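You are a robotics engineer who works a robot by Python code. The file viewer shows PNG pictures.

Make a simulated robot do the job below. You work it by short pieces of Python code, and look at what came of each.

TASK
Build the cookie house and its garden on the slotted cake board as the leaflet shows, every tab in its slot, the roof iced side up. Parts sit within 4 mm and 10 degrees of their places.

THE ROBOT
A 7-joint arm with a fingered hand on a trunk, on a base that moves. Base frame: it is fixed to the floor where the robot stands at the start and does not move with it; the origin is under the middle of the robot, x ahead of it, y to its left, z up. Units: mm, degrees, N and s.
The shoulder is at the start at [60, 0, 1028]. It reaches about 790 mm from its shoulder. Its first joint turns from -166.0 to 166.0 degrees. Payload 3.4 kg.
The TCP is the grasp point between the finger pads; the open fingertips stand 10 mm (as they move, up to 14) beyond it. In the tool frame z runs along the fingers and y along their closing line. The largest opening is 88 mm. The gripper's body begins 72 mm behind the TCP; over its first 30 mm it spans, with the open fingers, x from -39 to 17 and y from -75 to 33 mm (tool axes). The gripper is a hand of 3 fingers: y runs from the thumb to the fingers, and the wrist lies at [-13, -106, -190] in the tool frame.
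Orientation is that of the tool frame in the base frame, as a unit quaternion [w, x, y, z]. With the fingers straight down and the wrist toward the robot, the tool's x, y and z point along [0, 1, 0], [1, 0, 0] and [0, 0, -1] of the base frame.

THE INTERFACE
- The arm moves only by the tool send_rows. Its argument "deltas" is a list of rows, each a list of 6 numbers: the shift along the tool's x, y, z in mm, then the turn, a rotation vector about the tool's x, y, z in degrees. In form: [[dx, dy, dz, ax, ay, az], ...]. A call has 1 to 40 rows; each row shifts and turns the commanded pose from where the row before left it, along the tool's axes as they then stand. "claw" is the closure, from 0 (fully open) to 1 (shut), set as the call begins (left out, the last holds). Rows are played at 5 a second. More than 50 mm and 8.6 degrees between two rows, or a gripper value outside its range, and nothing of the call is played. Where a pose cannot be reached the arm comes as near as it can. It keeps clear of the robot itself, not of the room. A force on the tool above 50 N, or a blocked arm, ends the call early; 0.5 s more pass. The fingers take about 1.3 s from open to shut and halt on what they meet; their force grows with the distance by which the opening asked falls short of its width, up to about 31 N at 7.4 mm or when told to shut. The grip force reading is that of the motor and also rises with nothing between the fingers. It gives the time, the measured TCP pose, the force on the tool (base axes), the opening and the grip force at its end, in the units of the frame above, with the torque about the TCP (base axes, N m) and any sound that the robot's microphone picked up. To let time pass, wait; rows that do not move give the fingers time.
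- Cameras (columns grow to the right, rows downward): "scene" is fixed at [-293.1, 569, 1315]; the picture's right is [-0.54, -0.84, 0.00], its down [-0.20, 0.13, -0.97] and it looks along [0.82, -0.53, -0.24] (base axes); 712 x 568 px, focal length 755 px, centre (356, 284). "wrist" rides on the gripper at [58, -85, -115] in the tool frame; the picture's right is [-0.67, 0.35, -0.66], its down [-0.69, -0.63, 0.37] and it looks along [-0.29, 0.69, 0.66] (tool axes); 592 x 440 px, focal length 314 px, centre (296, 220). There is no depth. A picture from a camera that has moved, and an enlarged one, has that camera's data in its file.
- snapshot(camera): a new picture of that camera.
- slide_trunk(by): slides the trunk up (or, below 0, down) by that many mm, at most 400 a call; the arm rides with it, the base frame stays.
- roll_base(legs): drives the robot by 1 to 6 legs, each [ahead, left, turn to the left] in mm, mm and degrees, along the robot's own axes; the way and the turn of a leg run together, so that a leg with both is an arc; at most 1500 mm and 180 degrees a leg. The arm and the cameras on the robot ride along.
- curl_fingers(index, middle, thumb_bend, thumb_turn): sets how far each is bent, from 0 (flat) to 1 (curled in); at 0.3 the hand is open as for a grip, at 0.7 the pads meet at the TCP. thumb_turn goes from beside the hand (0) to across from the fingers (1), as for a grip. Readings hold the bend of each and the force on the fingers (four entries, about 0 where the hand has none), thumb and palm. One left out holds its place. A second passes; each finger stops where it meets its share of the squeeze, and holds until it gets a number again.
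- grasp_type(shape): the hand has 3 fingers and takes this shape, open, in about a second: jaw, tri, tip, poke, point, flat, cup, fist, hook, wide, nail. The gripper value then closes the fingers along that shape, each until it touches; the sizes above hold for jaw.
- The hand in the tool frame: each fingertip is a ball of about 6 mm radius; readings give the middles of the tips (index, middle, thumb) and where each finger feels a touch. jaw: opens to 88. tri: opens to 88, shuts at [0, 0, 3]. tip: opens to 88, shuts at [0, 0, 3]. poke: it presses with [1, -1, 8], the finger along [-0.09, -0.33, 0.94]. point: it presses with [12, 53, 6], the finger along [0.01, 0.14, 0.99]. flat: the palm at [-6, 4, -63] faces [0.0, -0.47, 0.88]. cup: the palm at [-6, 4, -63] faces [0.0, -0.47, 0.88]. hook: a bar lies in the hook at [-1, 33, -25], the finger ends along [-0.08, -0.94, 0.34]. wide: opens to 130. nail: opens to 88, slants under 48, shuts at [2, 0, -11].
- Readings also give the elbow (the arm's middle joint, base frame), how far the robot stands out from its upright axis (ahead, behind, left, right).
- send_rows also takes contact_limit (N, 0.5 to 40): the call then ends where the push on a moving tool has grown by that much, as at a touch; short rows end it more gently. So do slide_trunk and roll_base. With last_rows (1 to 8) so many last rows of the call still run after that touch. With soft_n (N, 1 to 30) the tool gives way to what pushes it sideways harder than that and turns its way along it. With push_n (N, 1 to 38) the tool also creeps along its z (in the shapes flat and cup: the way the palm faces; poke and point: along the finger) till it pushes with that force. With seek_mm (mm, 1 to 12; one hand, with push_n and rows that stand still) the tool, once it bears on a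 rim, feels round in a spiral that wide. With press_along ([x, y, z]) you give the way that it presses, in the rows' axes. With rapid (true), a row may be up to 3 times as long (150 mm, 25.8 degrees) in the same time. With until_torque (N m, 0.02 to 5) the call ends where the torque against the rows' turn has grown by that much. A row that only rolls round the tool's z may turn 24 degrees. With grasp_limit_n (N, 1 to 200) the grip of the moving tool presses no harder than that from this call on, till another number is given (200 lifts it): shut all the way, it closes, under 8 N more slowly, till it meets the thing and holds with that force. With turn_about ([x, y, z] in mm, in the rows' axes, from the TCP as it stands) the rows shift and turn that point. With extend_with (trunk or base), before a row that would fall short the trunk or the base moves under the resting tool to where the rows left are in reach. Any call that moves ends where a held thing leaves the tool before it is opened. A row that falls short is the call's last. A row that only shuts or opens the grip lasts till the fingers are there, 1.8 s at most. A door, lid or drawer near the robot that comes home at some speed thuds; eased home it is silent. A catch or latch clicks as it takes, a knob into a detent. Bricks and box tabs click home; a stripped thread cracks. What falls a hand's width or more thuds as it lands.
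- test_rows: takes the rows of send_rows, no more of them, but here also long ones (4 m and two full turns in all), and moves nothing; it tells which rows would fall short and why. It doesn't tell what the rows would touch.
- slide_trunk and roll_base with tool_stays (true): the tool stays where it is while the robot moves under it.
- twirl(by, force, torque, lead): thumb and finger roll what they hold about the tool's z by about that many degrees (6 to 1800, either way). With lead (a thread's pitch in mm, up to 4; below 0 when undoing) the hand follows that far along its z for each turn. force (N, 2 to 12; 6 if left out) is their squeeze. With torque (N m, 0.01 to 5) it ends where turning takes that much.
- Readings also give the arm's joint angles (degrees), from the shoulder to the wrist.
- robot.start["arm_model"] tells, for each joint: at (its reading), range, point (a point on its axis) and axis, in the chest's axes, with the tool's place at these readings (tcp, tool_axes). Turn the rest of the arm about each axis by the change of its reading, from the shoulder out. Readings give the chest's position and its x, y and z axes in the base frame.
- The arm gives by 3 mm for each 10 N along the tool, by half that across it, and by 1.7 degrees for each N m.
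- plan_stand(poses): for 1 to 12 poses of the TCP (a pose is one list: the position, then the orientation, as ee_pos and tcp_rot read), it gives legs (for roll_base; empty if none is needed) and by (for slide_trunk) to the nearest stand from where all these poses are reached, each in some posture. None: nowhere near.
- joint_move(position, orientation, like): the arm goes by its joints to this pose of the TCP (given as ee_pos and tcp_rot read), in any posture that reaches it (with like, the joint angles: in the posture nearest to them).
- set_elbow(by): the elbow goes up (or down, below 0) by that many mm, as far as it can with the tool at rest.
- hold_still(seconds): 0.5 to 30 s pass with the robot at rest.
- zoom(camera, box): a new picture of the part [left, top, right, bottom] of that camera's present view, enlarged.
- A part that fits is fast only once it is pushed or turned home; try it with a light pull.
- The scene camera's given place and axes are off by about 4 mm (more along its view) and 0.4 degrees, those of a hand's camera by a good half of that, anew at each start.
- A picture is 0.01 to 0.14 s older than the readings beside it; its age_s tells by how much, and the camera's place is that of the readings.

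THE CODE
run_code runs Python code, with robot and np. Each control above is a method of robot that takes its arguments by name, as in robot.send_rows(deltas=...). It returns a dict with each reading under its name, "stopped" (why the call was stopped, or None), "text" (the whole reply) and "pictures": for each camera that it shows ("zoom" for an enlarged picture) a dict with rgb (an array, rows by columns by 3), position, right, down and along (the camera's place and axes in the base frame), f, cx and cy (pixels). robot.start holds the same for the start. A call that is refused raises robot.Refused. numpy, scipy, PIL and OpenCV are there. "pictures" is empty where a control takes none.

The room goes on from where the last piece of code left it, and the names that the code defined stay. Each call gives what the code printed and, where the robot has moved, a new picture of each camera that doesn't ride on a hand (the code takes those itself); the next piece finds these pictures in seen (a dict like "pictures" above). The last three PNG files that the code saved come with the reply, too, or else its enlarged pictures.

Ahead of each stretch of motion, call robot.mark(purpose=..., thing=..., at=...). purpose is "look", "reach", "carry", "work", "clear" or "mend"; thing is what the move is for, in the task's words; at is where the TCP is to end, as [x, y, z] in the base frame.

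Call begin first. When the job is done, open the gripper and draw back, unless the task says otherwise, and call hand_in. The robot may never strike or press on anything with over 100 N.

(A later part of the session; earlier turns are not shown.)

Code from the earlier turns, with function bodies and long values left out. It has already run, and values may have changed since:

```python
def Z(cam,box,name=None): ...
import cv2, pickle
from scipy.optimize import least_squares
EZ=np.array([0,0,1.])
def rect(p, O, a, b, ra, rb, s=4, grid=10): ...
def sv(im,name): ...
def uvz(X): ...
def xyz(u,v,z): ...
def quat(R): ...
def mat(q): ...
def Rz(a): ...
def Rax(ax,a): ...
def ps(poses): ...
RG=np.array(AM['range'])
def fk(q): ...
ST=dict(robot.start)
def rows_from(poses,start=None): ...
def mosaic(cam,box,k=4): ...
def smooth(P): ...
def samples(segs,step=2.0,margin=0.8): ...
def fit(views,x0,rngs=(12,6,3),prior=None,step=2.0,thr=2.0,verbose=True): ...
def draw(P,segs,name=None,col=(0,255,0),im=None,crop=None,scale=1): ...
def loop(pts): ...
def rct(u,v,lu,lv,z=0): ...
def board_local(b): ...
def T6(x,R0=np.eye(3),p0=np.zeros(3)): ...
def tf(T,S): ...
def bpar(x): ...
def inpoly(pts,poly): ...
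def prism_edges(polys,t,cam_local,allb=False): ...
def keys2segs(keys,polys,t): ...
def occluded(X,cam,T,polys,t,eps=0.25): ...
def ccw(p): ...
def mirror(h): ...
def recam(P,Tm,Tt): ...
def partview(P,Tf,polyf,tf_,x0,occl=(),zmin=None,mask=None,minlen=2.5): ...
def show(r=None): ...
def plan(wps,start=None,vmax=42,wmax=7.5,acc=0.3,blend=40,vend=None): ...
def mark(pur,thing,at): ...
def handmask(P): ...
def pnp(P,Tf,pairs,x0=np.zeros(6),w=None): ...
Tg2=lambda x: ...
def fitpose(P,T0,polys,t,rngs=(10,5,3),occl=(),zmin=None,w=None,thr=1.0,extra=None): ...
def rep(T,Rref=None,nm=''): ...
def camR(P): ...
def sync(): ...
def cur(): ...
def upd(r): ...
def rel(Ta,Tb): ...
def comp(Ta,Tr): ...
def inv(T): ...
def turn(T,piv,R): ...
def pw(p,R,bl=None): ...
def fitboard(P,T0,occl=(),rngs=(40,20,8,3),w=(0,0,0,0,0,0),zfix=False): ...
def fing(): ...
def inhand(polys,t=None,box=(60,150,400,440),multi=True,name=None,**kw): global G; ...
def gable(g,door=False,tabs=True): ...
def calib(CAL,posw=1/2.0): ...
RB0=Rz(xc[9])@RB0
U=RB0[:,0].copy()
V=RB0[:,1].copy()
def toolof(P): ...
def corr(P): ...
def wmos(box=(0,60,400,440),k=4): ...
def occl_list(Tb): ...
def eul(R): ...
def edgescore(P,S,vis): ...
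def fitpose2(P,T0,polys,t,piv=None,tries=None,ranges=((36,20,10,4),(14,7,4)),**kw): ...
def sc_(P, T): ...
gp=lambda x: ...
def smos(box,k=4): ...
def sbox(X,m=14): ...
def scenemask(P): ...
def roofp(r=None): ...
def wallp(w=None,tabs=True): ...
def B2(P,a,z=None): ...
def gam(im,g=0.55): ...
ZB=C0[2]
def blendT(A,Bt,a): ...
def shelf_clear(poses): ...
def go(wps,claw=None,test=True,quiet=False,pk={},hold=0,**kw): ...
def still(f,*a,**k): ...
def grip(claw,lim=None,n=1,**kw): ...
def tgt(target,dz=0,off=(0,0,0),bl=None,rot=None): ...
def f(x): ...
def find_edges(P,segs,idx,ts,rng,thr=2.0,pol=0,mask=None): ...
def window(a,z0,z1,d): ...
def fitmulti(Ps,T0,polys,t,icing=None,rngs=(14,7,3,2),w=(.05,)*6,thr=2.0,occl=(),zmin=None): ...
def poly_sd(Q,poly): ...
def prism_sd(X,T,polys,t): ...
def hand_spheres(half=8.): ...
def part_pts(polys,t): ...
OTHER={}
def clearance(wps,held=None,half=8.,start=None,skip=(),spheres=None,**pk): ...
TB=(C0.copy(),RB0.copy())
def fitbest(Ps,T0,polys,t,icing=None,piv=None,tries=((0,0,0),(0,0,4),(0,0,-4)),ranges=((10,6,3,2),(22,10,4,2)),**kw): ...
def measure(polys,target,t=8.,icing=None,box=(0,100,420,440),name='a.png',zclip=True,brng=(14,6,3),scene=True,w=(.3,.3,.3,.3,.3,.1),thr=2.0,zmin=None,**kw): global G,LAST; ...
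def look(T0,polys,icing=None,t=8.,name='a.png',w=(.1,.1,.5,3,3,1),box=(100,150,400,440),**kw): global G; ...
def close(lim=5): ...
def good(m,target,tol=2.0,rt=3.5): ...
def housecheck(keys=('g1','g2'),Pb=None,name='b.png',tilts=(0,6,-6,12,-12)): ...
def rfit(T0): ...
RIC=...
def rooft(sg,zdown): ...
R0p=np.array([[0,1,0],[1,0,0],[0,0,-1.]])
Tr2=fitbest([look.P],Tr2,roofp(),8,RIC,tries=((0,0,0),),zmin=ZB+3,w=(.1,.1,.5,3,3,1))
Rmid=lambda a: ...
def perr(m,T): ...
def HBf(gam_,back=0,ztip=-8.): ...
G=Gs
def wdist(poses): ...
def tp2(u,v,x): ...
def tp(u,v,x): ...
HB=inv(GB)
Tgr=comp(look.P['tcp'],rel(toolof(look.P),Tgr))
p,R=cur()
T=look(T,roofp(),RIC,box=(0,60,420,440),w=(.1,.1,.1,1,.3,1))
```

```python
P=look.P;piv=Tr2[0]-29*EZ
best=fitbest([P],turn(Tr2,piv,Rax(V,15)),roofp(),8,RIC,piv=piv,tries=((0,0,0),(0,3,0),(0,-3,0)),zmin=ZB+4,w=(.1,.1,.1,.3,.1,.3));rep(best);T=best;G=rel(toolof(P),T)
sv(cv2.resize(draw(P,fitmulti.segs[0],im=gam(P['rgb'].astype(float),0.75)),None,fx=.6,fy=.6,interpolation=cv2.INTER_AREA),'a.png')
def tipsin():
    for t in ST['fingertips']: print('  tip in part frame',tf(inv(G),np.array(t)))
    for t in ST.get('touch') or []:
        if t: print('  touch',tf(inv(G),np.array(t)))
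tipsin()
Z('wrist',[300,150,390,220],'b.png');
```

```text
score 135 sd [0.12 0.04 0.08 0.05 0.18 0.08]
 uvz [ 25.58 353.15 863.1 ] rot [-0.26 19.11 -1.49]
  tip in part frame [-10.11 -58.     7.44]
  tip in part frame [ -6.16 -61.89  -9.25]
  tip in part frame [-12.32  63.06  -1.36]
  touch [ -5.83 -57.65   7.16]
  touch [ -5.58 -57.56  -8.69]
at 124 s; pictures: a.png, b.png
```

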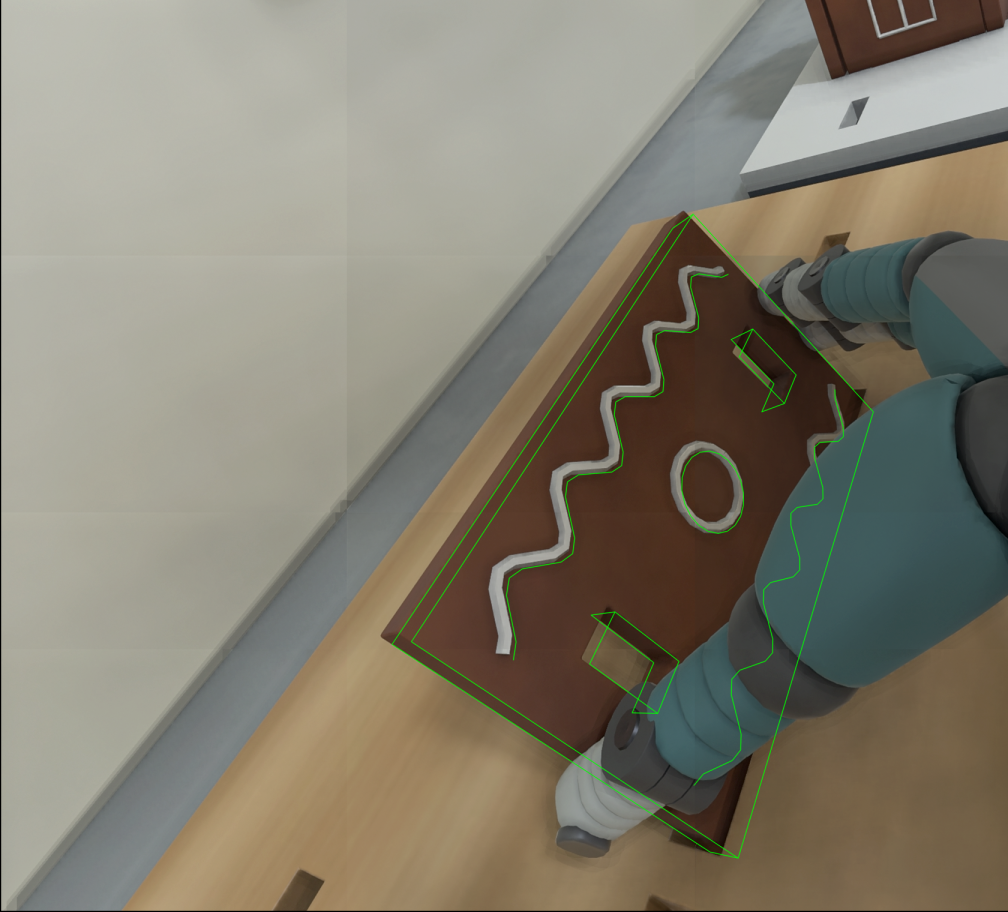

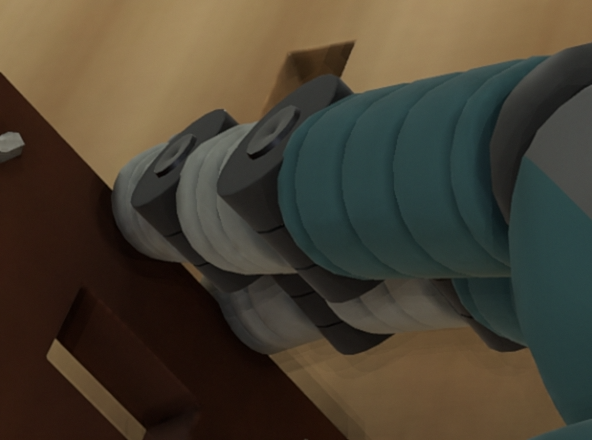

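```python
mark('mend','roof panel',cur()[0])
still(robot.curl_fingers,index=0.015,middle=0.055,thumb_bend=0.17);fing()
T=look(T,roofp(),RIC,box=(0,60,420,440),w=(.1,.1,.1,.3,.1,.3));tipsin()
```

```text
tips [[8.9, 78.8, -15.7], [-9.5, 84.6, -11.6], [-11.4, -57.4, -2.6]] ff [0.0, 0.0, 0.0, 0.0, 0.0, 0.0] touch None bend [0.03, 0.05, 0.28, 1.0] w 121.6 gf 0.0
  score 309 sd [0.06 0.02 0.04 0.03 0.06 0.04]
 uvz [ 25.89 353.88 865.26] rot [ 0.02 19.17 -0.85]
  G [-1.24 14.18  4.3 ]
  tip in part frame [-14.87 -66.43   6.61]
  tip in part frame [-11.19 -70.74 -12.28]
  tip in part frame [-12.42  71.38  -5.1 ]
at 125 s; pictures: scene, a.png
```

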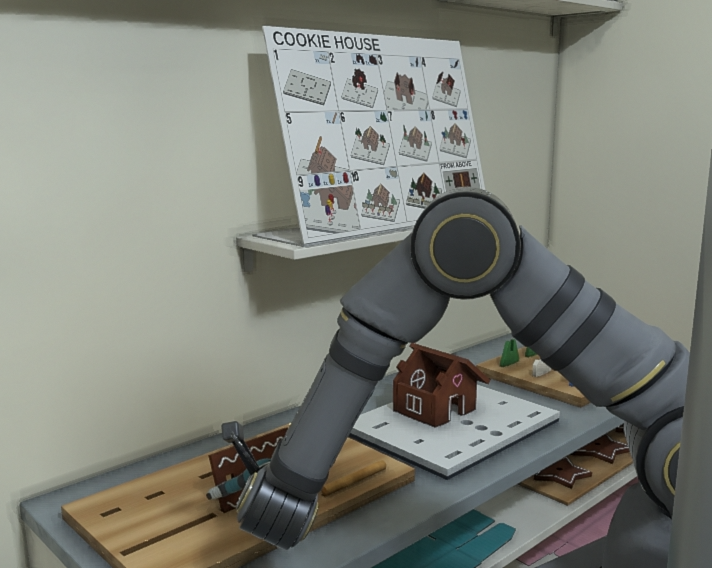

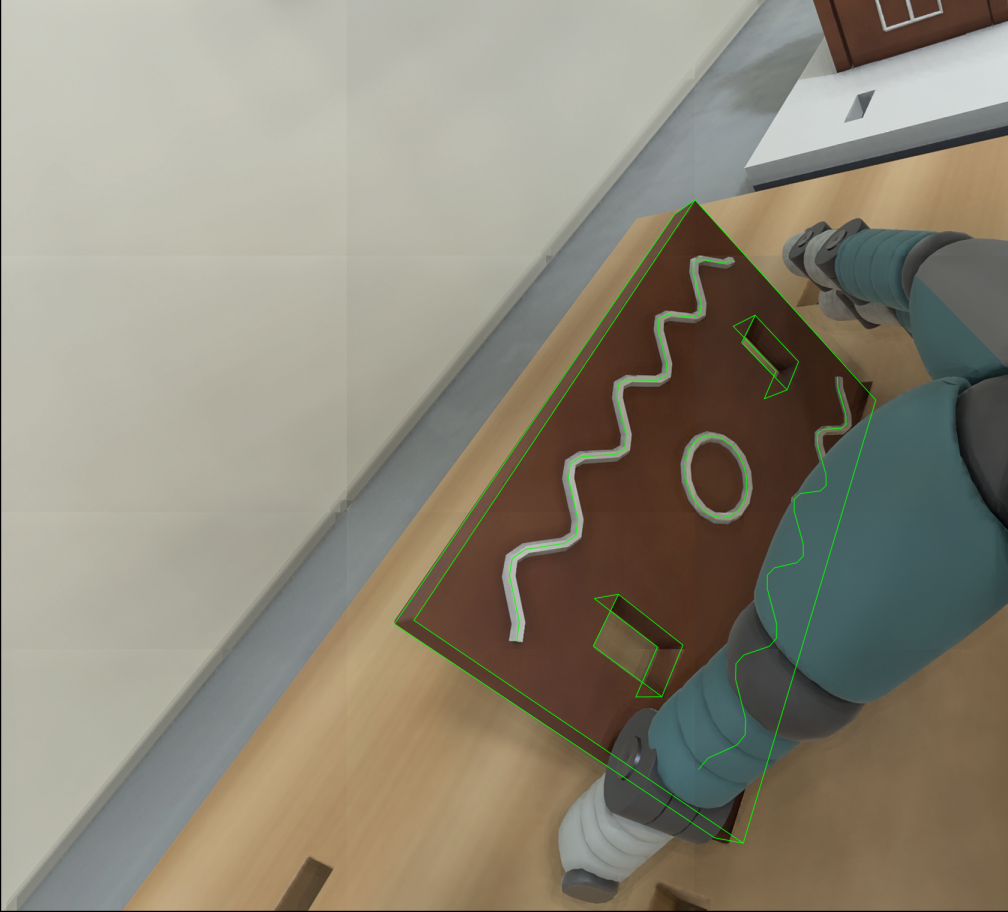

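```python
th_=np.array([-10,-53.5,-1]);ix=np.array([7.5,73,-12.0]);md=np.array([-9.,73,-4.8]);fm=(ix+md)/2
Yp=-(fm-th_)/np.linalg.norm(fm-th_);Zp=ix-md;Zp-=Yp*(Zp@Yp);Zp/=np.linalg.norm(Zp);Xp=np.cross(Yp,Zp)
GB=((fm+th_)/2-1.5*Xp-1.0*Yp,np.array([Xp,Yp,Zp]).T);print(GB);HB=inv(GB)
for t in ST['fingertips']: print('open tip in panel frame',tf(HB,np.array(t)))
Tgr=comp(look.P['tcp'],rel(toolof(look.P),comp(T,HB)));Xw=T[1][:,0]
go([(Tgr[0]-9*Xw,Tgr[1],3),Tgr],pk=dict(vmax=4,wmax=4),contact_limit=1.8);fing()
T=look(T,roofp(),RIC,box=(0,60,420,440),w=(.1,.1,.1,.3,.1,.3));tipsin()
```

```text
(array([-5.9 , 10.71, -6.13]), array([[ 0.4 , -0.07,  0.91],
       [ 0.02, -1.  , -0.09],
       [ 0.92,  0.06, -0.4 ]]))
open tip in panel frame [ -1.19 -69.43  11.19]
open tip in panel frame [ -4.65 -73.63  -7.77]
open tip in panel frame [-0.62 68.42 -0.29]
   EXTRA {'stopped in row 10': "the force on the tool changed by as much as was asked; the commanded pose now lies on the row's line, as far along as the tool got"}
   TEXT stopped in row 10: the force on the tool changed by as much as was asked; the commanded pose now lies on the row's line, as far along as the tool got
t 128.2 stop: stopped in row 10: the force on the tool changed by as much as was asked; the commanded pose now lies on the row's line, as far along as the tool got | uvz [ 35.51 365.4  867.18] F(uvz) [-0.9   0.08  0.4 ] Tq [0.   0.01 0.  ] w 127.4 gf 0.4 q [ -37.   38.   10.  102.  -77.   60. -163.] {}
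   rows 10 err [0.06 1.35 0.41] [0.21 0.05 0.18] shelf 202
   tips [[9.3, 83.4, -21.8], [-9.5, 84.6, -11.6], [-13.9, -55.6, -3.1]] ff [0.1, 0.0, 0.1, 0.1, 1.2, 0.0] touch [None, None, [-11.0, -47.1, -10.0]] bend [0.0, 0.05, 0.27, 1.0] w 127.4 gf 0.4
  score 364 sd [0.04 0.04 0.06 0.04 0.05 0.02]
 uvz [ 25.32 354.28 865.04] rot [ 0.35 19.81 -0.68]
  G [-6.93 11.03 -6.15]
  tip in part frame [ -6.24 -74.08  14.78]
  tip in part frame [ -4.19 -73.41  -6.53]
  tip in part frame [-1.58 67.02 -1.89]
  touch [-6.58 57.96  2.73]
at 128 s; pictures: scene, a.png
```

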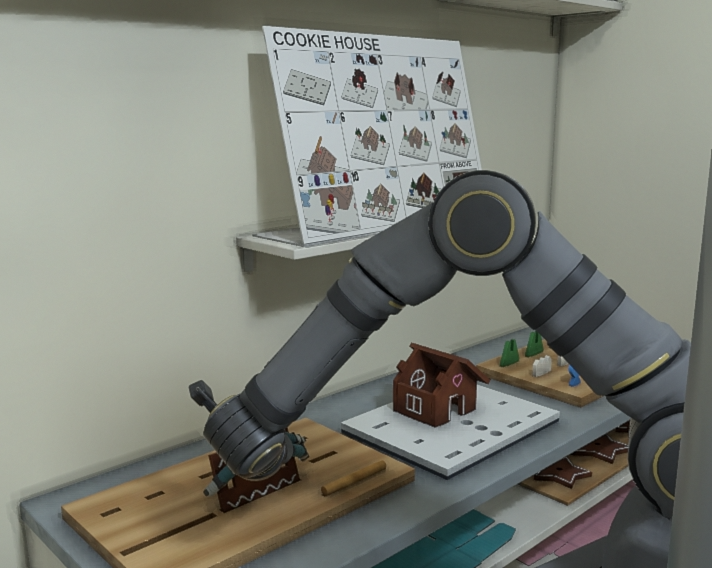

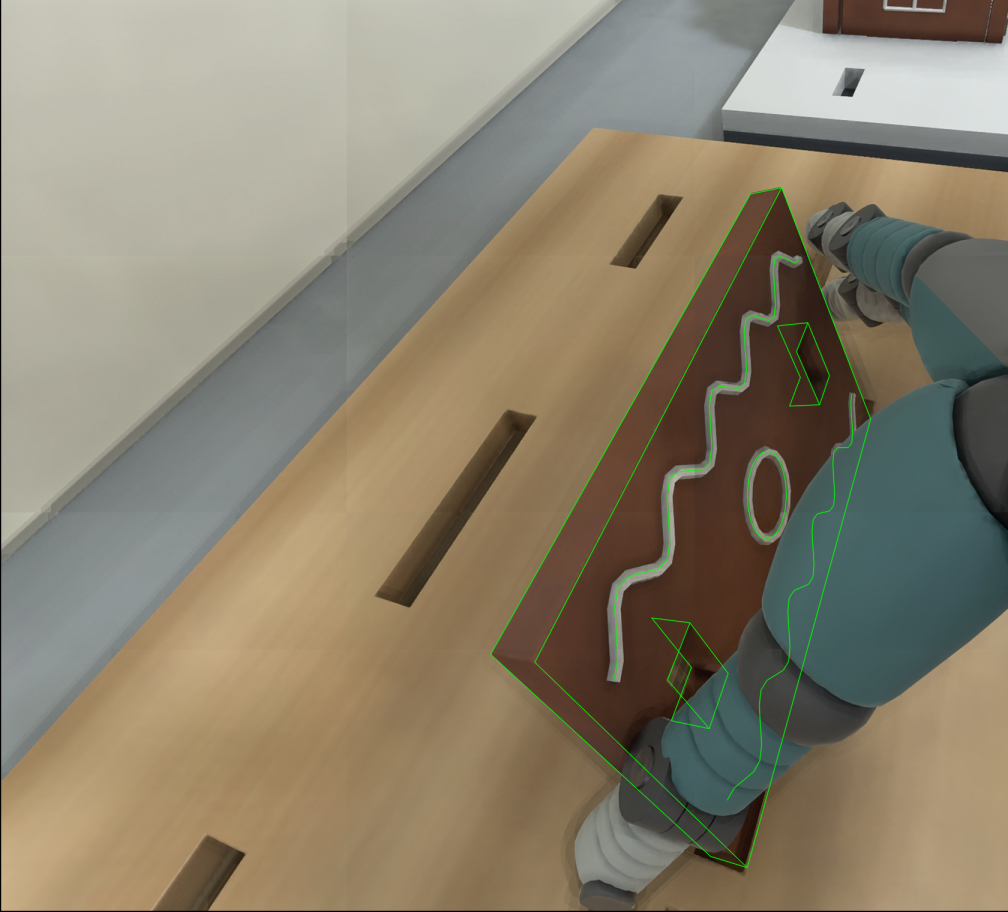

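```python
still(robot.curl_fingers,index=0.2,middle=0.22,thumb_bend=0.36);show();fing()
still(robot.hold_still,seconds=1.0);show();fing()
T=look(T,roofp(),RIC,box=(0,60,420,440),w=(.1,.1,.1,.3,.1,.3));tipsin()
```

```text
t 129.2 stop: None | uvz [ 35.24 365.56 867.22] F(uvz) [-3.14  3.17  1.2 ] Tq [-0.04  0.02  0.03] w 118.5 gf 6.1 q [ -37.   38.   10.  102.  -77.   60. -163.] {}
   tips [[8.8, 76.6, -15.9], [-8.8, 77.1, -5.7], [-13.0, -54.1, -2.2]] ff [1.4, 3.2, 0.1, 0.1, 7.3, 0.0] touch [[8.9, 68.0, -20.2], [-9.4, 70.0, -12.8], [-9.3, -46.0, -8.2]] bend [0.04, 0.11, 0.21, 1.0] w 118.5 gf 6.1
t 130.2 stop: None | uvz [ 35.   365.71 867.27] F(uvz) [-2.94  3.14  2.5 ] Tq [-0.02  0.   -0.01] w 118.7 gf 6.0 q [ -37.   38.   10.  102.  -77.   60. -163.] {}
   tips [[8.8, 76.6, -15.9], [-8.8, 77.1, -5.7], [-13.0, -54.1, -2.2]] ff [1.3, 3.3, 0.1, 0.1, 7.2, 0.1] touch [[9.5, 68.7, -20.2], [-9.0, 69.8, -11.6], [-10.6, -45.9, -7.8]] bend [0.04, 0.1, 0.2, 1.0] w 118.7 gf 6.0
  score 331 sd [0.04 0.03 0.06 0.04 0.06 0.02]
 uvz [ 25.37 353.9  864.5 ] rot [ 0.28 20.43 -0.79]
  G [-5.97 12.28 -4.44]
  tip in part frame [ -3.13 -65.72  12.59]
  tip in part frame [ -0.4  -64.45  -7.54]
  tip in part frame [-2.49 66.72 -1.79]
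  touch [ -7.06 -58.14  15.51]
  touch [ -6.13 -57.51  -4.89]
  touch [-6.52 58.06  1.85]
at 130 s; pictures: scene, a.png
```

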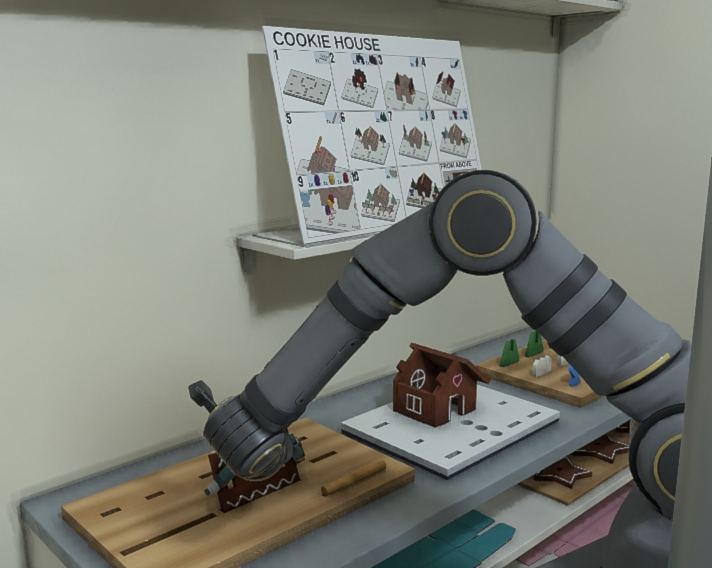

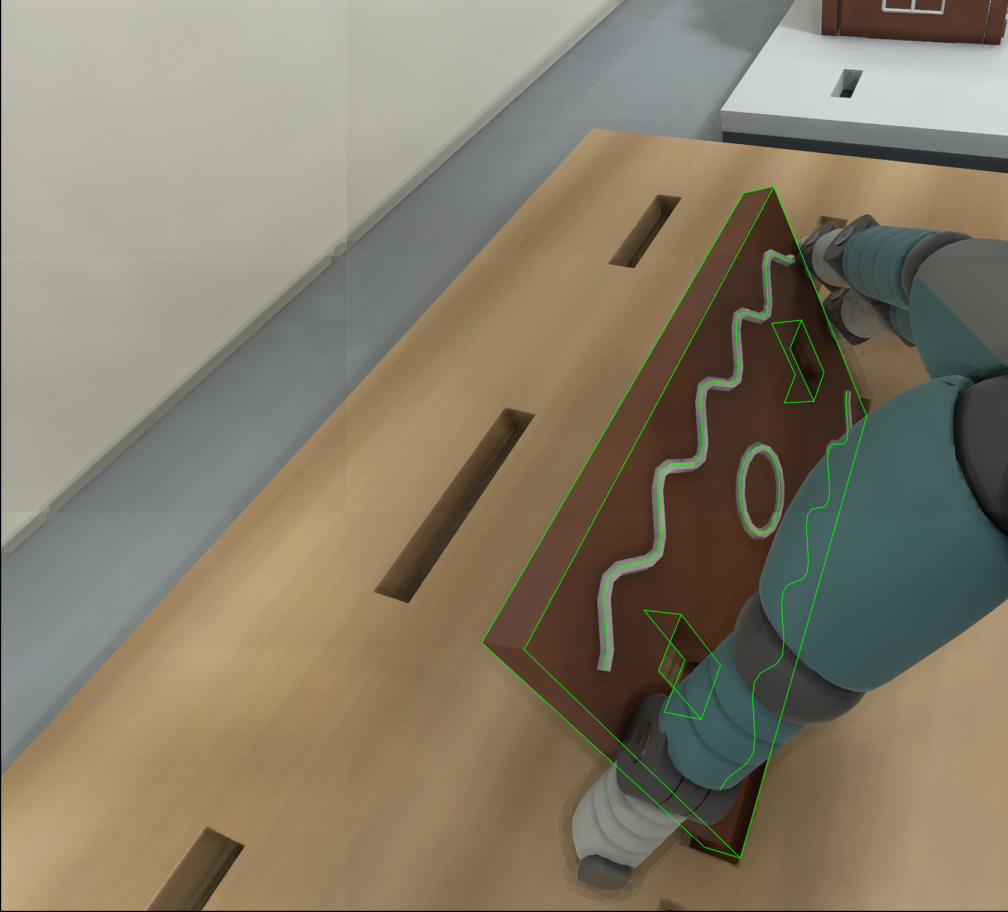

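```python
p,R=cur();Xw,Yw,Zw=T[1].T;G0=G
mark('carry','roof panel',xyz(35,27,905))
go([(p-3.0*Xw+1.5*Yw+0.5*Zw,R,1),(p-4.5*Xw+2*Yw+5*Zw,R)],pk=dict(vmax=2.5),hold=2);fing();print(ST.get('mean force'))
T=look(comp(cur(),G),roofp(),RIC,box=(0,60,420,440),w=(.1,.1,.1,.3,.1,.3));tipsin();print(G[0]-G0[0],eul(G0[1].T@G[1]))
```

```text
t 132.1 stop: None | uvz [ 34.86 366.62 872.84] F(uvz) [-0.57 -0.29 -0.7 ] Tq [ 0.06 -0.01  0.07] w 112.7 gf 3.8 q [ -37.   37.   10.  103.  -77.   60. -163.] {}
   rows 5 err [ 2.29 -1.11 -0.69] [ 0.01 -0.02  0.06] shelf 202
   tips [[7.6, 74.2, -15.3], [-8.8, 77.1, -5.7], [-11.8, -49.6, -0.8]] ff [0.8, 3.3, 0.0, 0.0, 4.2, 0.0] touch [[8.2, 71.0, -12.4], [-8.9, 71.9, -7.7], [-10.3, -44.3, -3.4]] bend [0.07, 0.1, 0.22, 1.0] w 112.7 gf 3.8
[-0.22, 0.09, -0.68]
  score 69 sd [0.09 0.13 0.21 0.09 0.12 0.04]
 uvz [ 30.14 350.45 865.07] rot [-0.87 17.94 -2.88]
  G [-7.06 16.39  0.65]
  tip in part frame [ -4.44 -59.93  14.17]
  tip in part frame [ -2.52 -60.82  -4.94]
  tip in part frame [-7.61 65.67  2.86]
  touch [ -1.78 -56.5   13.82]
  touch [ -4.71 -55.85  -3.68]
  touch [-8.98 60.05  4.77]
[-1.09  4.11  5.1 ] [-0.78 -2.48 -2.34]
at 132 s; pictures: scene, a.png
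```

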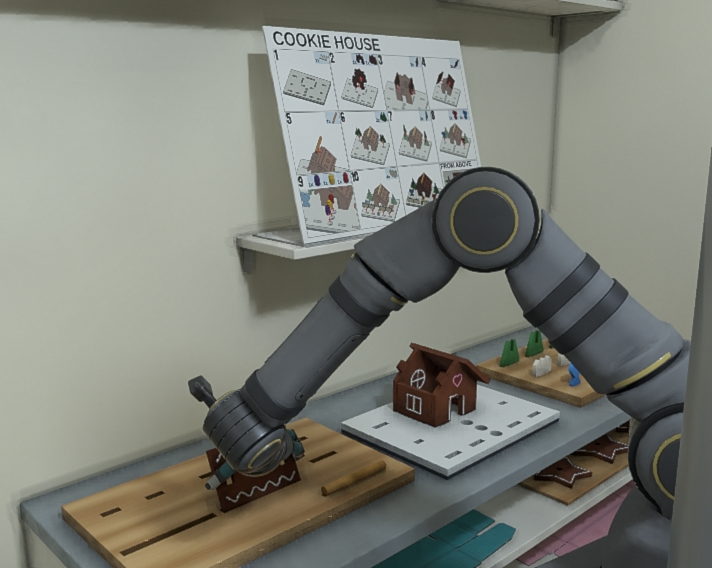

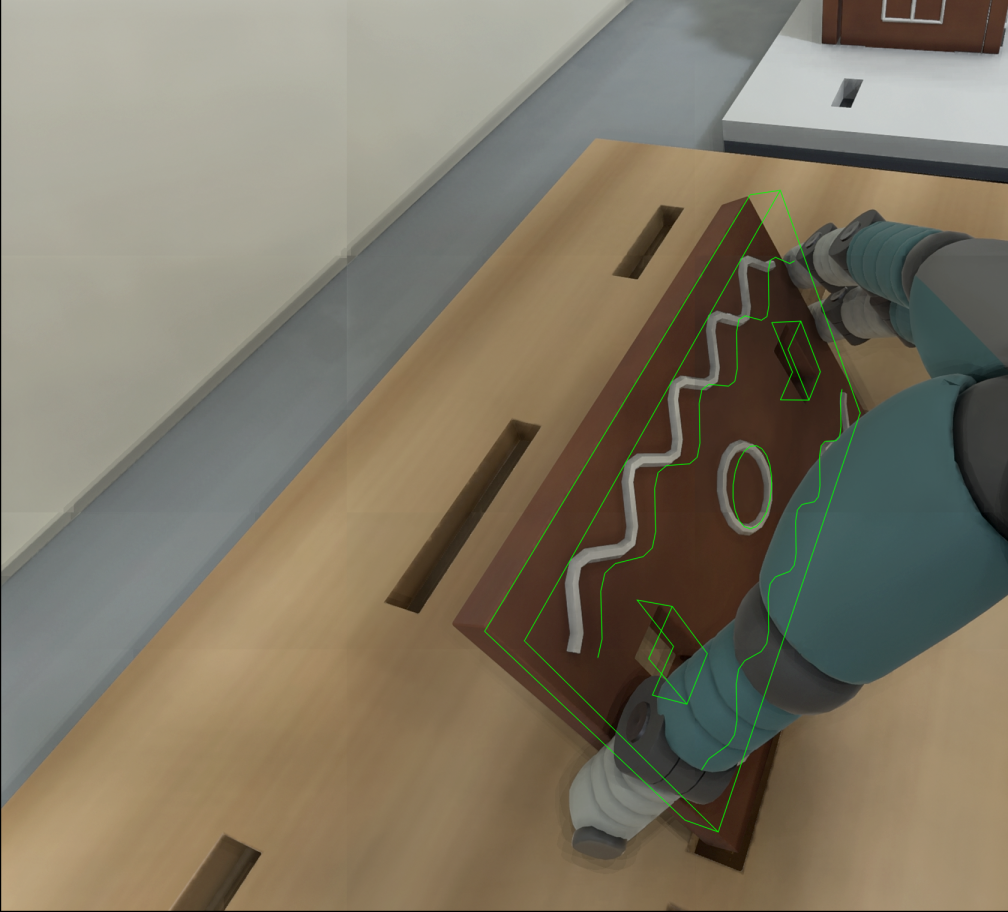

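```python
P=look.P;T0=comp(toolof(P),G0);T0=(T0[0]+4*T0[1][:,0],T0[1])
T=fitbest([P],T0,roofp(),8,RIC,tries=((0,0,0),(0,4,0),(0,8,0)),zmin=ZB+4,w=(.1,.1,.1,.3,.1,.3));rep(T);G=rel(toolof(P),T);tipsin()
print('bottom edge',uvz(tf(T,np.array([0,58,-38.]))),uvz(tf(T,np.array([0,-58,-38.]))))
sv(cv2.resize(draw(P,fitmulti.segs[0],im=gam(P['rgb'].astype(float),0.75)),None,fx=.6,fy=.6,interpolation=cv2.INTER_AREA),'a.png')
# try the whole regrasp sequence on paper
Tv=(xyz(14,355.5,ZB+29),Rz(-.75)@RB0)
HP2=(np.array([1.,1.5,25.]),Rax([1,0,0],-22)@R0p)
Tst=(xyz(14,355.5,ZB+49),Tv[1]@Rax([1,0,0],90))
def HWf(g,back=0):   # hand in the frame of the standing panel (its +Y points up)
    c,s=np.cos(np.radians(g)),np.sin(np.radians(g));z=np.array([c,-s,0]);y=np.array([0,0,1.]);x=np.cross(y,z);R=np.array([x,y,z]).T
    return -R@np.array([-1.,0,2+back]),R
print(np.round(RB0.T@Tst[1],2),np.round(RB0.T@comp(Tst,HWf(12))[1],2))
```

```text
score 300 sd [0.05 0.04 0.06 0.04 0.05 0.03]
 uvz [ 30.84 352.73 866.99] rot [ 1.53 26.55 -0.89]
  tip in part frame [ -8.85 -61.51  13.08]
  tip in part frame [ -4.13 -63.14  -5.49]
  tip in part frame [-4.84 63.65 -2.15]
  touch [ -6.02 -58.2   13.04]
  touch [ -6.27 -58.05  -4.72]
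  touch [-6.73 58.15 -0.31]
bottom edge [ 15.08 411.81 834.3 ] [ 12.65 295.87 831.73]
[[ 1.    0.   -0.01]
 [-0.01  0.   -1.  ]
 [ 0.    1.    0.  ]] [[ 0.21 -0.01  0.98]
 [-0.   -1.   -0.01]
 [ 0.98  0.   -0.21]]
at 132 s; pictures: a.png
```

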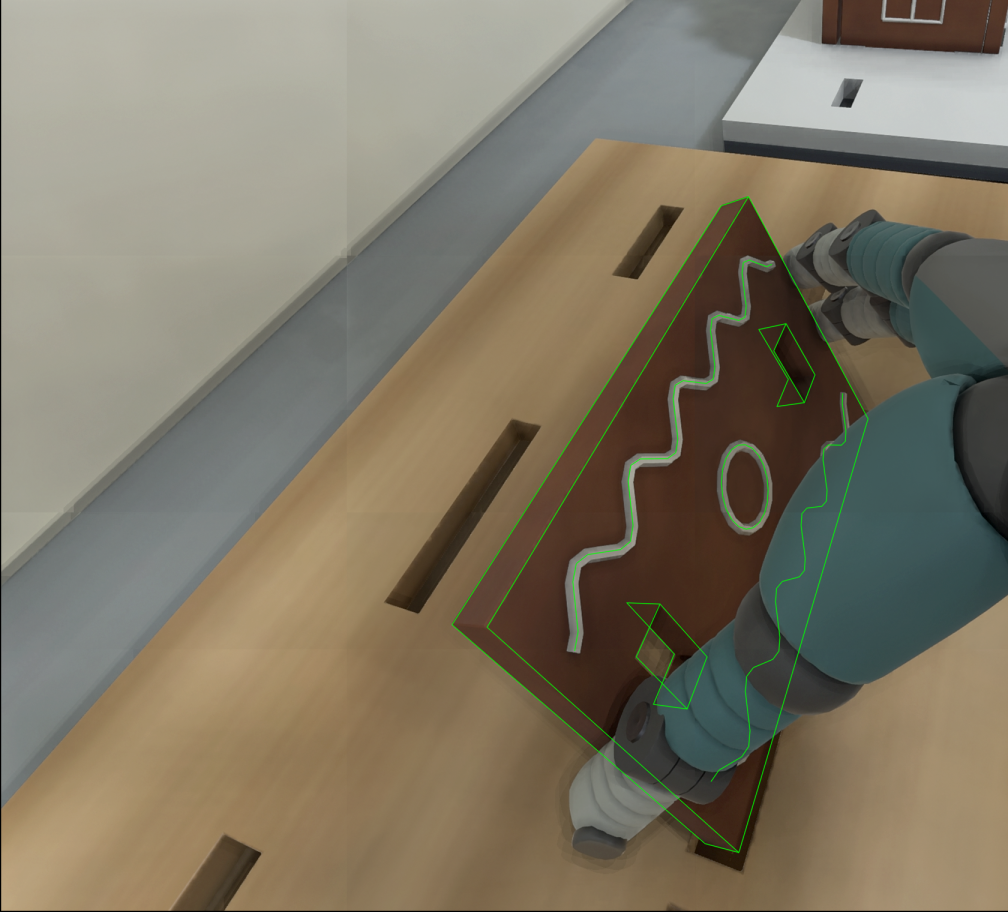

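```python
def pnl(lean,dz=0): 
    return turn((xyz(14,354,ZB+29.3+dz),Tv[1]),xyz(14,354,ZB-4),Rax(V,lean))
def hp(Tp,bl=3): T=comp(Tp,inv(G));T=comp(look.P['tcp'],rel(toolof(look.P),T));return (T[0],T[1],bl)
for l in (19,10,0): print(uvz(pnl(l)[0]))
mark('mend','roof panel',hp(pnl(0))[0])
go([hp(pnl(19,1.0)),hp(pnl(10,0.3)),hp(pnl(0,0))],pk=dict(vmax=3,wmax=3.5),contact_limit=3);fing()
T=look(comp(cur(),G),roofp(),RIC,box=(0,60,420,440),w=(.1,.1,.1,.3,.1,.3));tipsin()
```

```text
[ 24.84 354.   863.43]
[ 19.78 354.   864.74]
[ 14.   354.   865.24]
t 134.5 stop: None | uvz [ 13.76 368.54 872.14] F(uvz) [-0.    0.51  0.8 ] Tq [0.02 0.01 0.01] w 112.5 gf 3.7 q [ -48.   44.    3.  112.  -98.   72. -122.] {}
   rows 10 err [-0.21 -0.22 -0.15] [0.01 0.15 0.04] shelf 204
   tips [[7.6, 74.2, -15.3], [-8.8, 77.1, -5.7], [-11.2, -50.6, -0.6]] ff [0.6, 3.3, 0.0, 0.0, 3.7, 0.0] touch [[8.1, 71.0, -12.9], [-8.6, 72.1, -6.3], [-9.3, -44.4, -2.3]] bend [0.07, 0.1, 0.21, 1.0] w 112.5 gf 3.7
  score 288 sd [0.08 0.05 0.05 0.03 0.06 0.04]
 uvz [ 11.9  354.64 866.16] rot [ 0.29 -0.02 -0.92]
  G [-4.55 14.1   0.72]
  tip in part frame [ -9.64 -61.32  12.75]
  tip in part frame [ -4.96 -63.    -5.82]
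  tip in part frame [-5.6  64.77 -2.37]
  touch [ -7.32 -58.02  12.74]
  touch [ -5.67 -58.05  -5.18]
  touch [-6.46 58.42 -0.42]
at 135 s; pictures: scene, a.png
```

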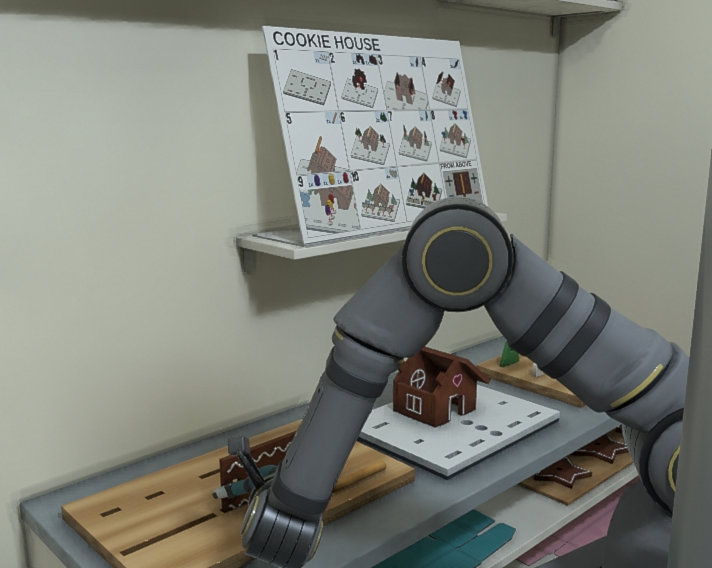

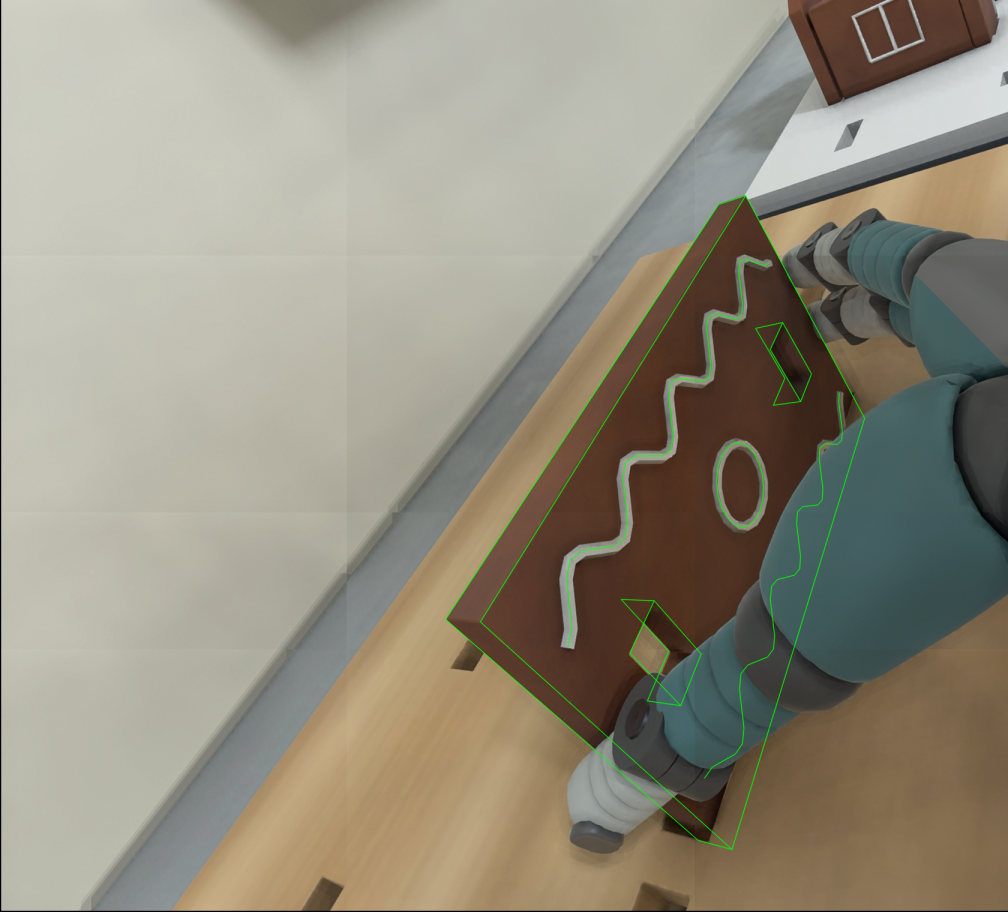

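```python
mark('clear','roof panel',cur()[0]-35*U+[0,0,25])
still(robot.curl_fingers,index=0.01,middle=0.05,thumb_bend=0.16);fing()
p,R=cur()
go([(p-20*U+[0,0,4],R,10),(p-40*U+[0,0,22],R)],pk=dict(vmax=15))
still(robot.grasp_type,shape='jaw');fing()
T=look(Tv,roofp(),RIC,box=(0,60,420,440),w=(.1,.1,.3,.3,.1,.3))
def fkb(q):
    p,R,P=fk(q);c=np.array(ST['chest position']);A=np.array(ST['chest axes']).T;return c+A@p,A@R
def ik(T,q0,w=0.02):
    def f(q):
        p,R=fkb(q);return np.r_[p-T[0],eul(R@T[1].T)*3,(q-q0)*w]
    s=least_squares(f,np.clip(q0,RG[:,0]+1,RG[:,1]-1),bounds=(RG[:,0],RG[:,1]));return s.x,np.linalg.norm(s.fun[:6])
Tv=(xyz(14,354.5,ZB+29),Rz(-.75)@RB0);Tg=comp(Tv,HP2)
q0=np.array(ST['joint angles']);q1,e=ik((Tg[0]+[0,0,45],Tg[1]),np.array([-40,36,0,95,-55,45,70.]));print(q0,q1,e)
```

```text
tips [[10.2, 79.6, -20.3], [-8.4, 84.7, -10.9], [-13.3, -55.1, -3.5]] ff [0.0, 0.0, 0.0, 0.0, 0.0, 0.1] touch None bend [0.02, 0.05, 0.3, 1.0] w 122.9 gf 0.1
t 137.0 stop: None | uvz [-24.4  367.22 895.52] F(uvz) [ 0.59  0.39 -0.4 ] Tq [ 0.01 -0.01 -0.01] w 127.4 gf 0.1 q [ -50.   37.    5.  120.  -95.   75. -121.] {}
   rows 5 err [ 1.78 -1.47  1.35] [-0.06  0.15  0.05] shelf 252
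   tips [[5.2, 50.9, 3.0], [-9.8, 51.1, 3.4], [-0.4, -51.3, 1.3]] ff [0.0, 0.1, 0.0, 0.0, 0.0, 0.0] touch None bend [0.29, 0.29, 0.24, 1.0] w 81.8 gf 0.1
  score 317 sd [0.1  0.04 0.06 0.03 0.06 0.05]
 uvz [ 12.88 353.33 866.53] rot [ 0.16  0.02 -0.91]
  G [-15.39  15.39  44.57]
[ -50.5   36.8    4.7  120.6  -95.    74.6 -121. ] [-36.63  21.34   1.2  102.11 -54.19  42.39  56.77] 0.00457809664785748
at 138 s; pictures: scene, a.png
```

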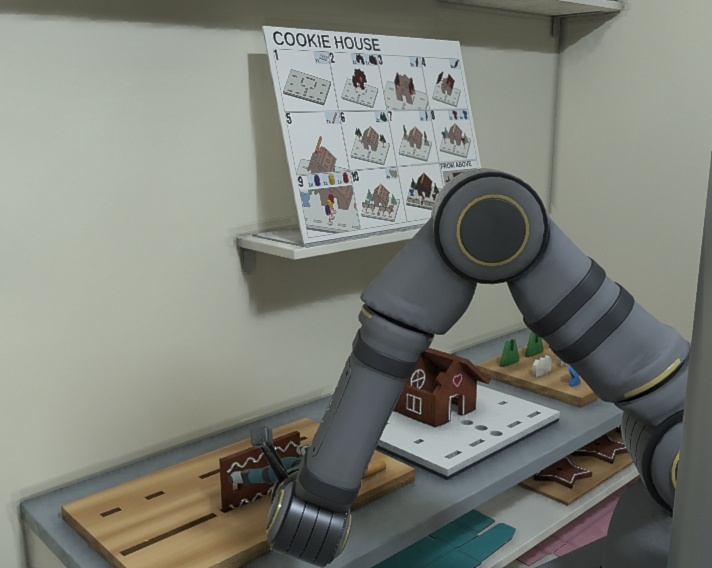

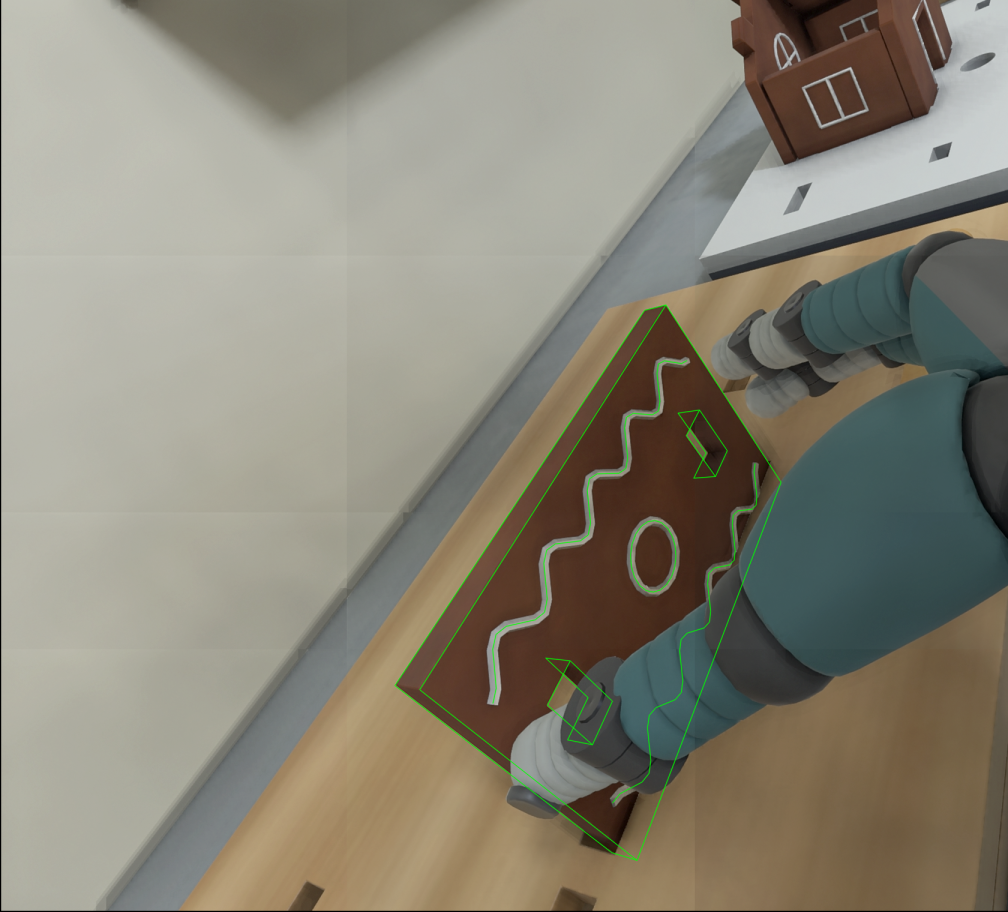

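```python
def lowest(wps,half=23,start=None,**pk):
    H=np.r_[hand_spheres(half),[[-13,-64,-134,42],[-13,-85,-162,42],[-13,-106,-190,53]]];out=1e9
    for T in plan(wps,start=start,**pk):
        X=tf(T,H[:,:3]);w=np.array([uvz(x) for x in X])
        for lo,hi in (([-108,-560,700],[125,560,ZB]),([-175,-620,700],[210,620,ZB-20])):
            out=min(out,(np.linalg.norm(w-np.clip(w,lo,hi),axis=1)-H[:,3]).min())
    print('  over racks/table %.1f'%out);return out
OTHER['r2']=(rel(TB,Tv),roofp(),8.)
p,R=cur();Rq=lambda s:fkb(q0+(q1-q0)*s)[1]
wp=[(xyz(-28,366,935),Rq(.15),30),(xyz(-18,364,955),Rq(.45),30),(xyz(2,362,955),Rq(.75),30),(Tg[0]+[0,0,42]+8*V,Tg[1],22),Tg]
d=clearance(wp,half=25,wmax=8.3);l=lowest(wp,wmax=8.3);assert d>4 and l>10
mark('reach','roof panel',Tg[0])
go(wp,claw=0.62,pk=dict(wmax=8.3));fing()
T=look(Tv,roofp(),RIC,box=(0,60,420,440),w=(.1,.1,.3,.3,.1,.3));tipsin()
```

```text
clearance (hand,part) {'r2': (13.5, 99.0)} shelf 138 rows 35
  over racks/table 42.6
t 145.4 stop: None | uvz [ 16.32 355.06 889.01] F(uvz) [ 0.37  0.33 -0.3 ] Tq [ 0.    0.02 -0.01] w 34.6 gf 0.0 q [-42.  27.  -5. 104. -58.  37.  64.] {}
   rows 35 err [ 1.3  -0.92 -0.94] [-0.29 -0.11 -0.28] shelf 138
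   tips [[5.0, 22.8, 3.8], [-8.5, 22.6, 2.9], [0.2, -23.8, 1.8]] ff [0.0, 0.1, 0.0, 0.0, 0.1, 0.0] touch None bend [0.54, 0.55, 0.53, 1.0] w 34.6 gf 0.0
  score 179 sd [0.05 0.03 0.06 0.03 0.04 0.03]
 uvz [ 13.33 354.92 864.82] rot [-0.04  0.17 -1.31]
  G [ 9.12 -3.45 22.84]
  tip in part frame [26.14  3.5  19.31]
  tip in part frame [25.96 -8.66 25.25]
  tip in part frame [-20.46  -0.37  22.75]
at 145 s; pictures: scene, a.png
```

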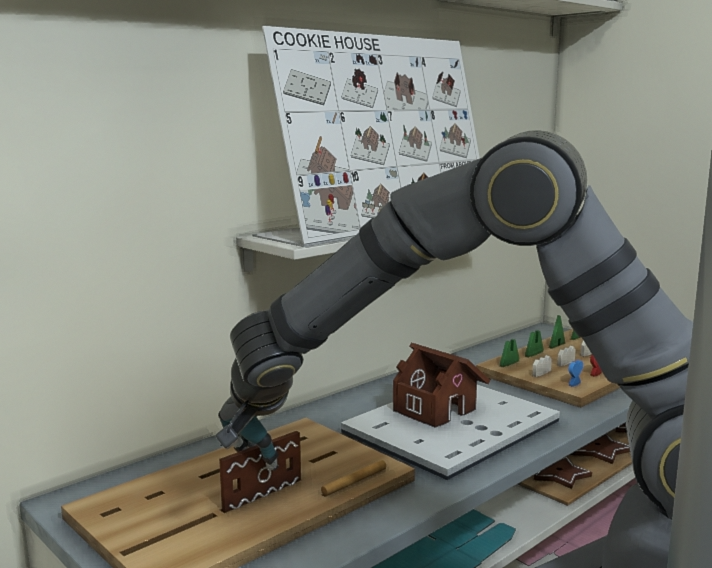

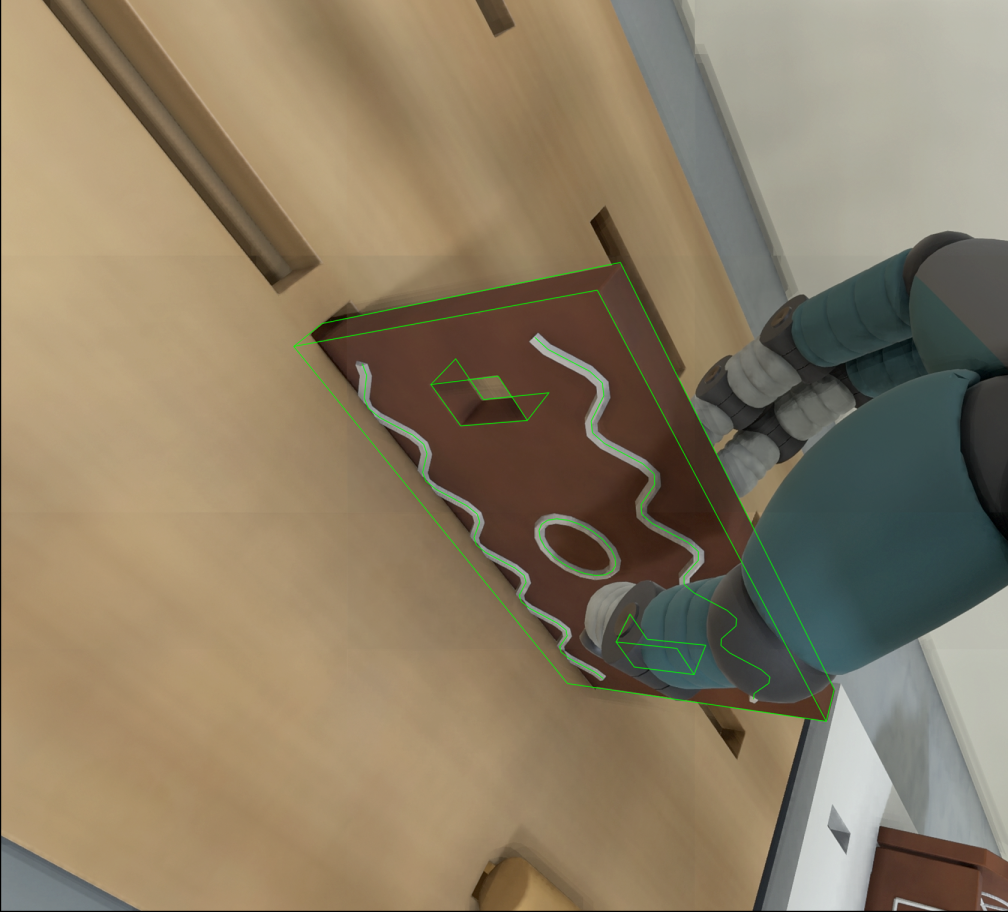

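```python
r=upd(robot.send_rows(deltas=[[0,-1.,0,0,0,0],[0,-1.,0,0,0,0]],claw=1.0,grasp_limit_n=6.5));G=(G[0]+[0,2,0],G[1])
for i in range(4):
    if ST['grasp_force']<5: still(robot.hold_still,seconds=0.5)
fing();OTHER.pop('r2');assert ST['grasp_force']>4
p,R=cur();Rk=Rz(-.8)@RB0
wp=[(p+[0,0,24],R,10),pw(xyz(13.7,356,ZB+84),Rk@Rax([1,0,0],35),20),pw(xyz(13.7,356,ZB+84),Rk@Rax([1,0,0],70),20),pw(xyz(13.7,356,ZB+58+10),Rk@Rax([1,0,0],90))]
pp=part_pts(roofp(),8);print([round(tf(comp(T_,G),pp)[:,2].min()-ZB) for T_ in plan(wp,wmax=6)])
clearance(wp,(roofp(),8));l=lowest(wp,8);assert l>10
mark('mend','roof panel',pw(xyz(13.7,356,ZB+49),Rk@Rax([1,0,0],90))[0])
go(wp,pk=dict(wmax=6));fing()
P=wmos((0,60,420,440));Tt=toolof(P)
T=fitbest([P],comp(Tt,G),roofp(),8,RIC,piv=Tt[0],tries=((0,0,0),(5,0,0),(0,0,6),(0,0,-6),(0,4,0)),w=(.2,.2,.2,.2,.2,.1));rep(T,Rk@Rax([1,0,0],90));G=rel(Tt,T)
sl=tf((xyz(13.7,355,ZB),Rk),np.array(rct(0,0,9.4,120)))
sv(cv2.resize(draw(P,sl,col=(255,0,0),im=draw(P,fitmulti.segs[0],im=gam(P['rgb'].astype(float),0.75))),None,fx=.7,fy=.7,interpolation=cv2.INTER_AREA),'a.png')
```

```text
tips [[6.3, 2.9, 2.9], [-8.2, 4.8, 2.8], [-1.0, -12.0, 2.9]] ff [7.1, 0.6, 0.1, 0.1, 7.2, 0.1] touch [[5.6, 0.3, 4.2], [-9.0, -0.1, 3.2], [-0.3, -8.7, 2.4]] bend [0.68, 0.71, 0.65, 1.0] w 1.3 gf 6.6
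[-3, 12, 15, 15, 14, 14, 14, 15, 16, 16, 16, 15, 14, 14, 14, 15, 13, 11, 10, 10, 10]
  clearance (hand,part) {} shelf 84 rows 18
  over racks/table 48.7
t 152.0 stop: None | uvz [ 15.17 328.91 903.37] F(uvz) [-0.16  0.24 -0.5 ] Tq [-0.04 -0.04 -0.03] w 2.2 gf 6.4 q [ 61.  78.  72. 113.  24.  12. -37.] {}
   rows 21 err [ 0.48 -2.47 -0.79] [ 0.22 -0.21 -0.1 ] shelf 84
   tips [[5.0, 2.9, 4.6], [-8.5, 4.6, 2.0], [-1.0, -12.0, 2.9]] ff [5.3, 1.6, 0.0, 0.1, 6.9, 0.0] touch [[5.5, 0.3, 4.1], [-9.2, 0.9, 2.7], [1.2, -8.5, 2.7]] bend [0.68, 0.71, 0.65, 1.0] w 2.2 gf 6.4
  score 138 sd [0.05 0.06 0.04 0.03 0.04 0.05]
 uvz [ 13.19 353.72 901.45] rot [-2.28 -0.74  3.62]
at 152 s; pictures: scene, a.png
```

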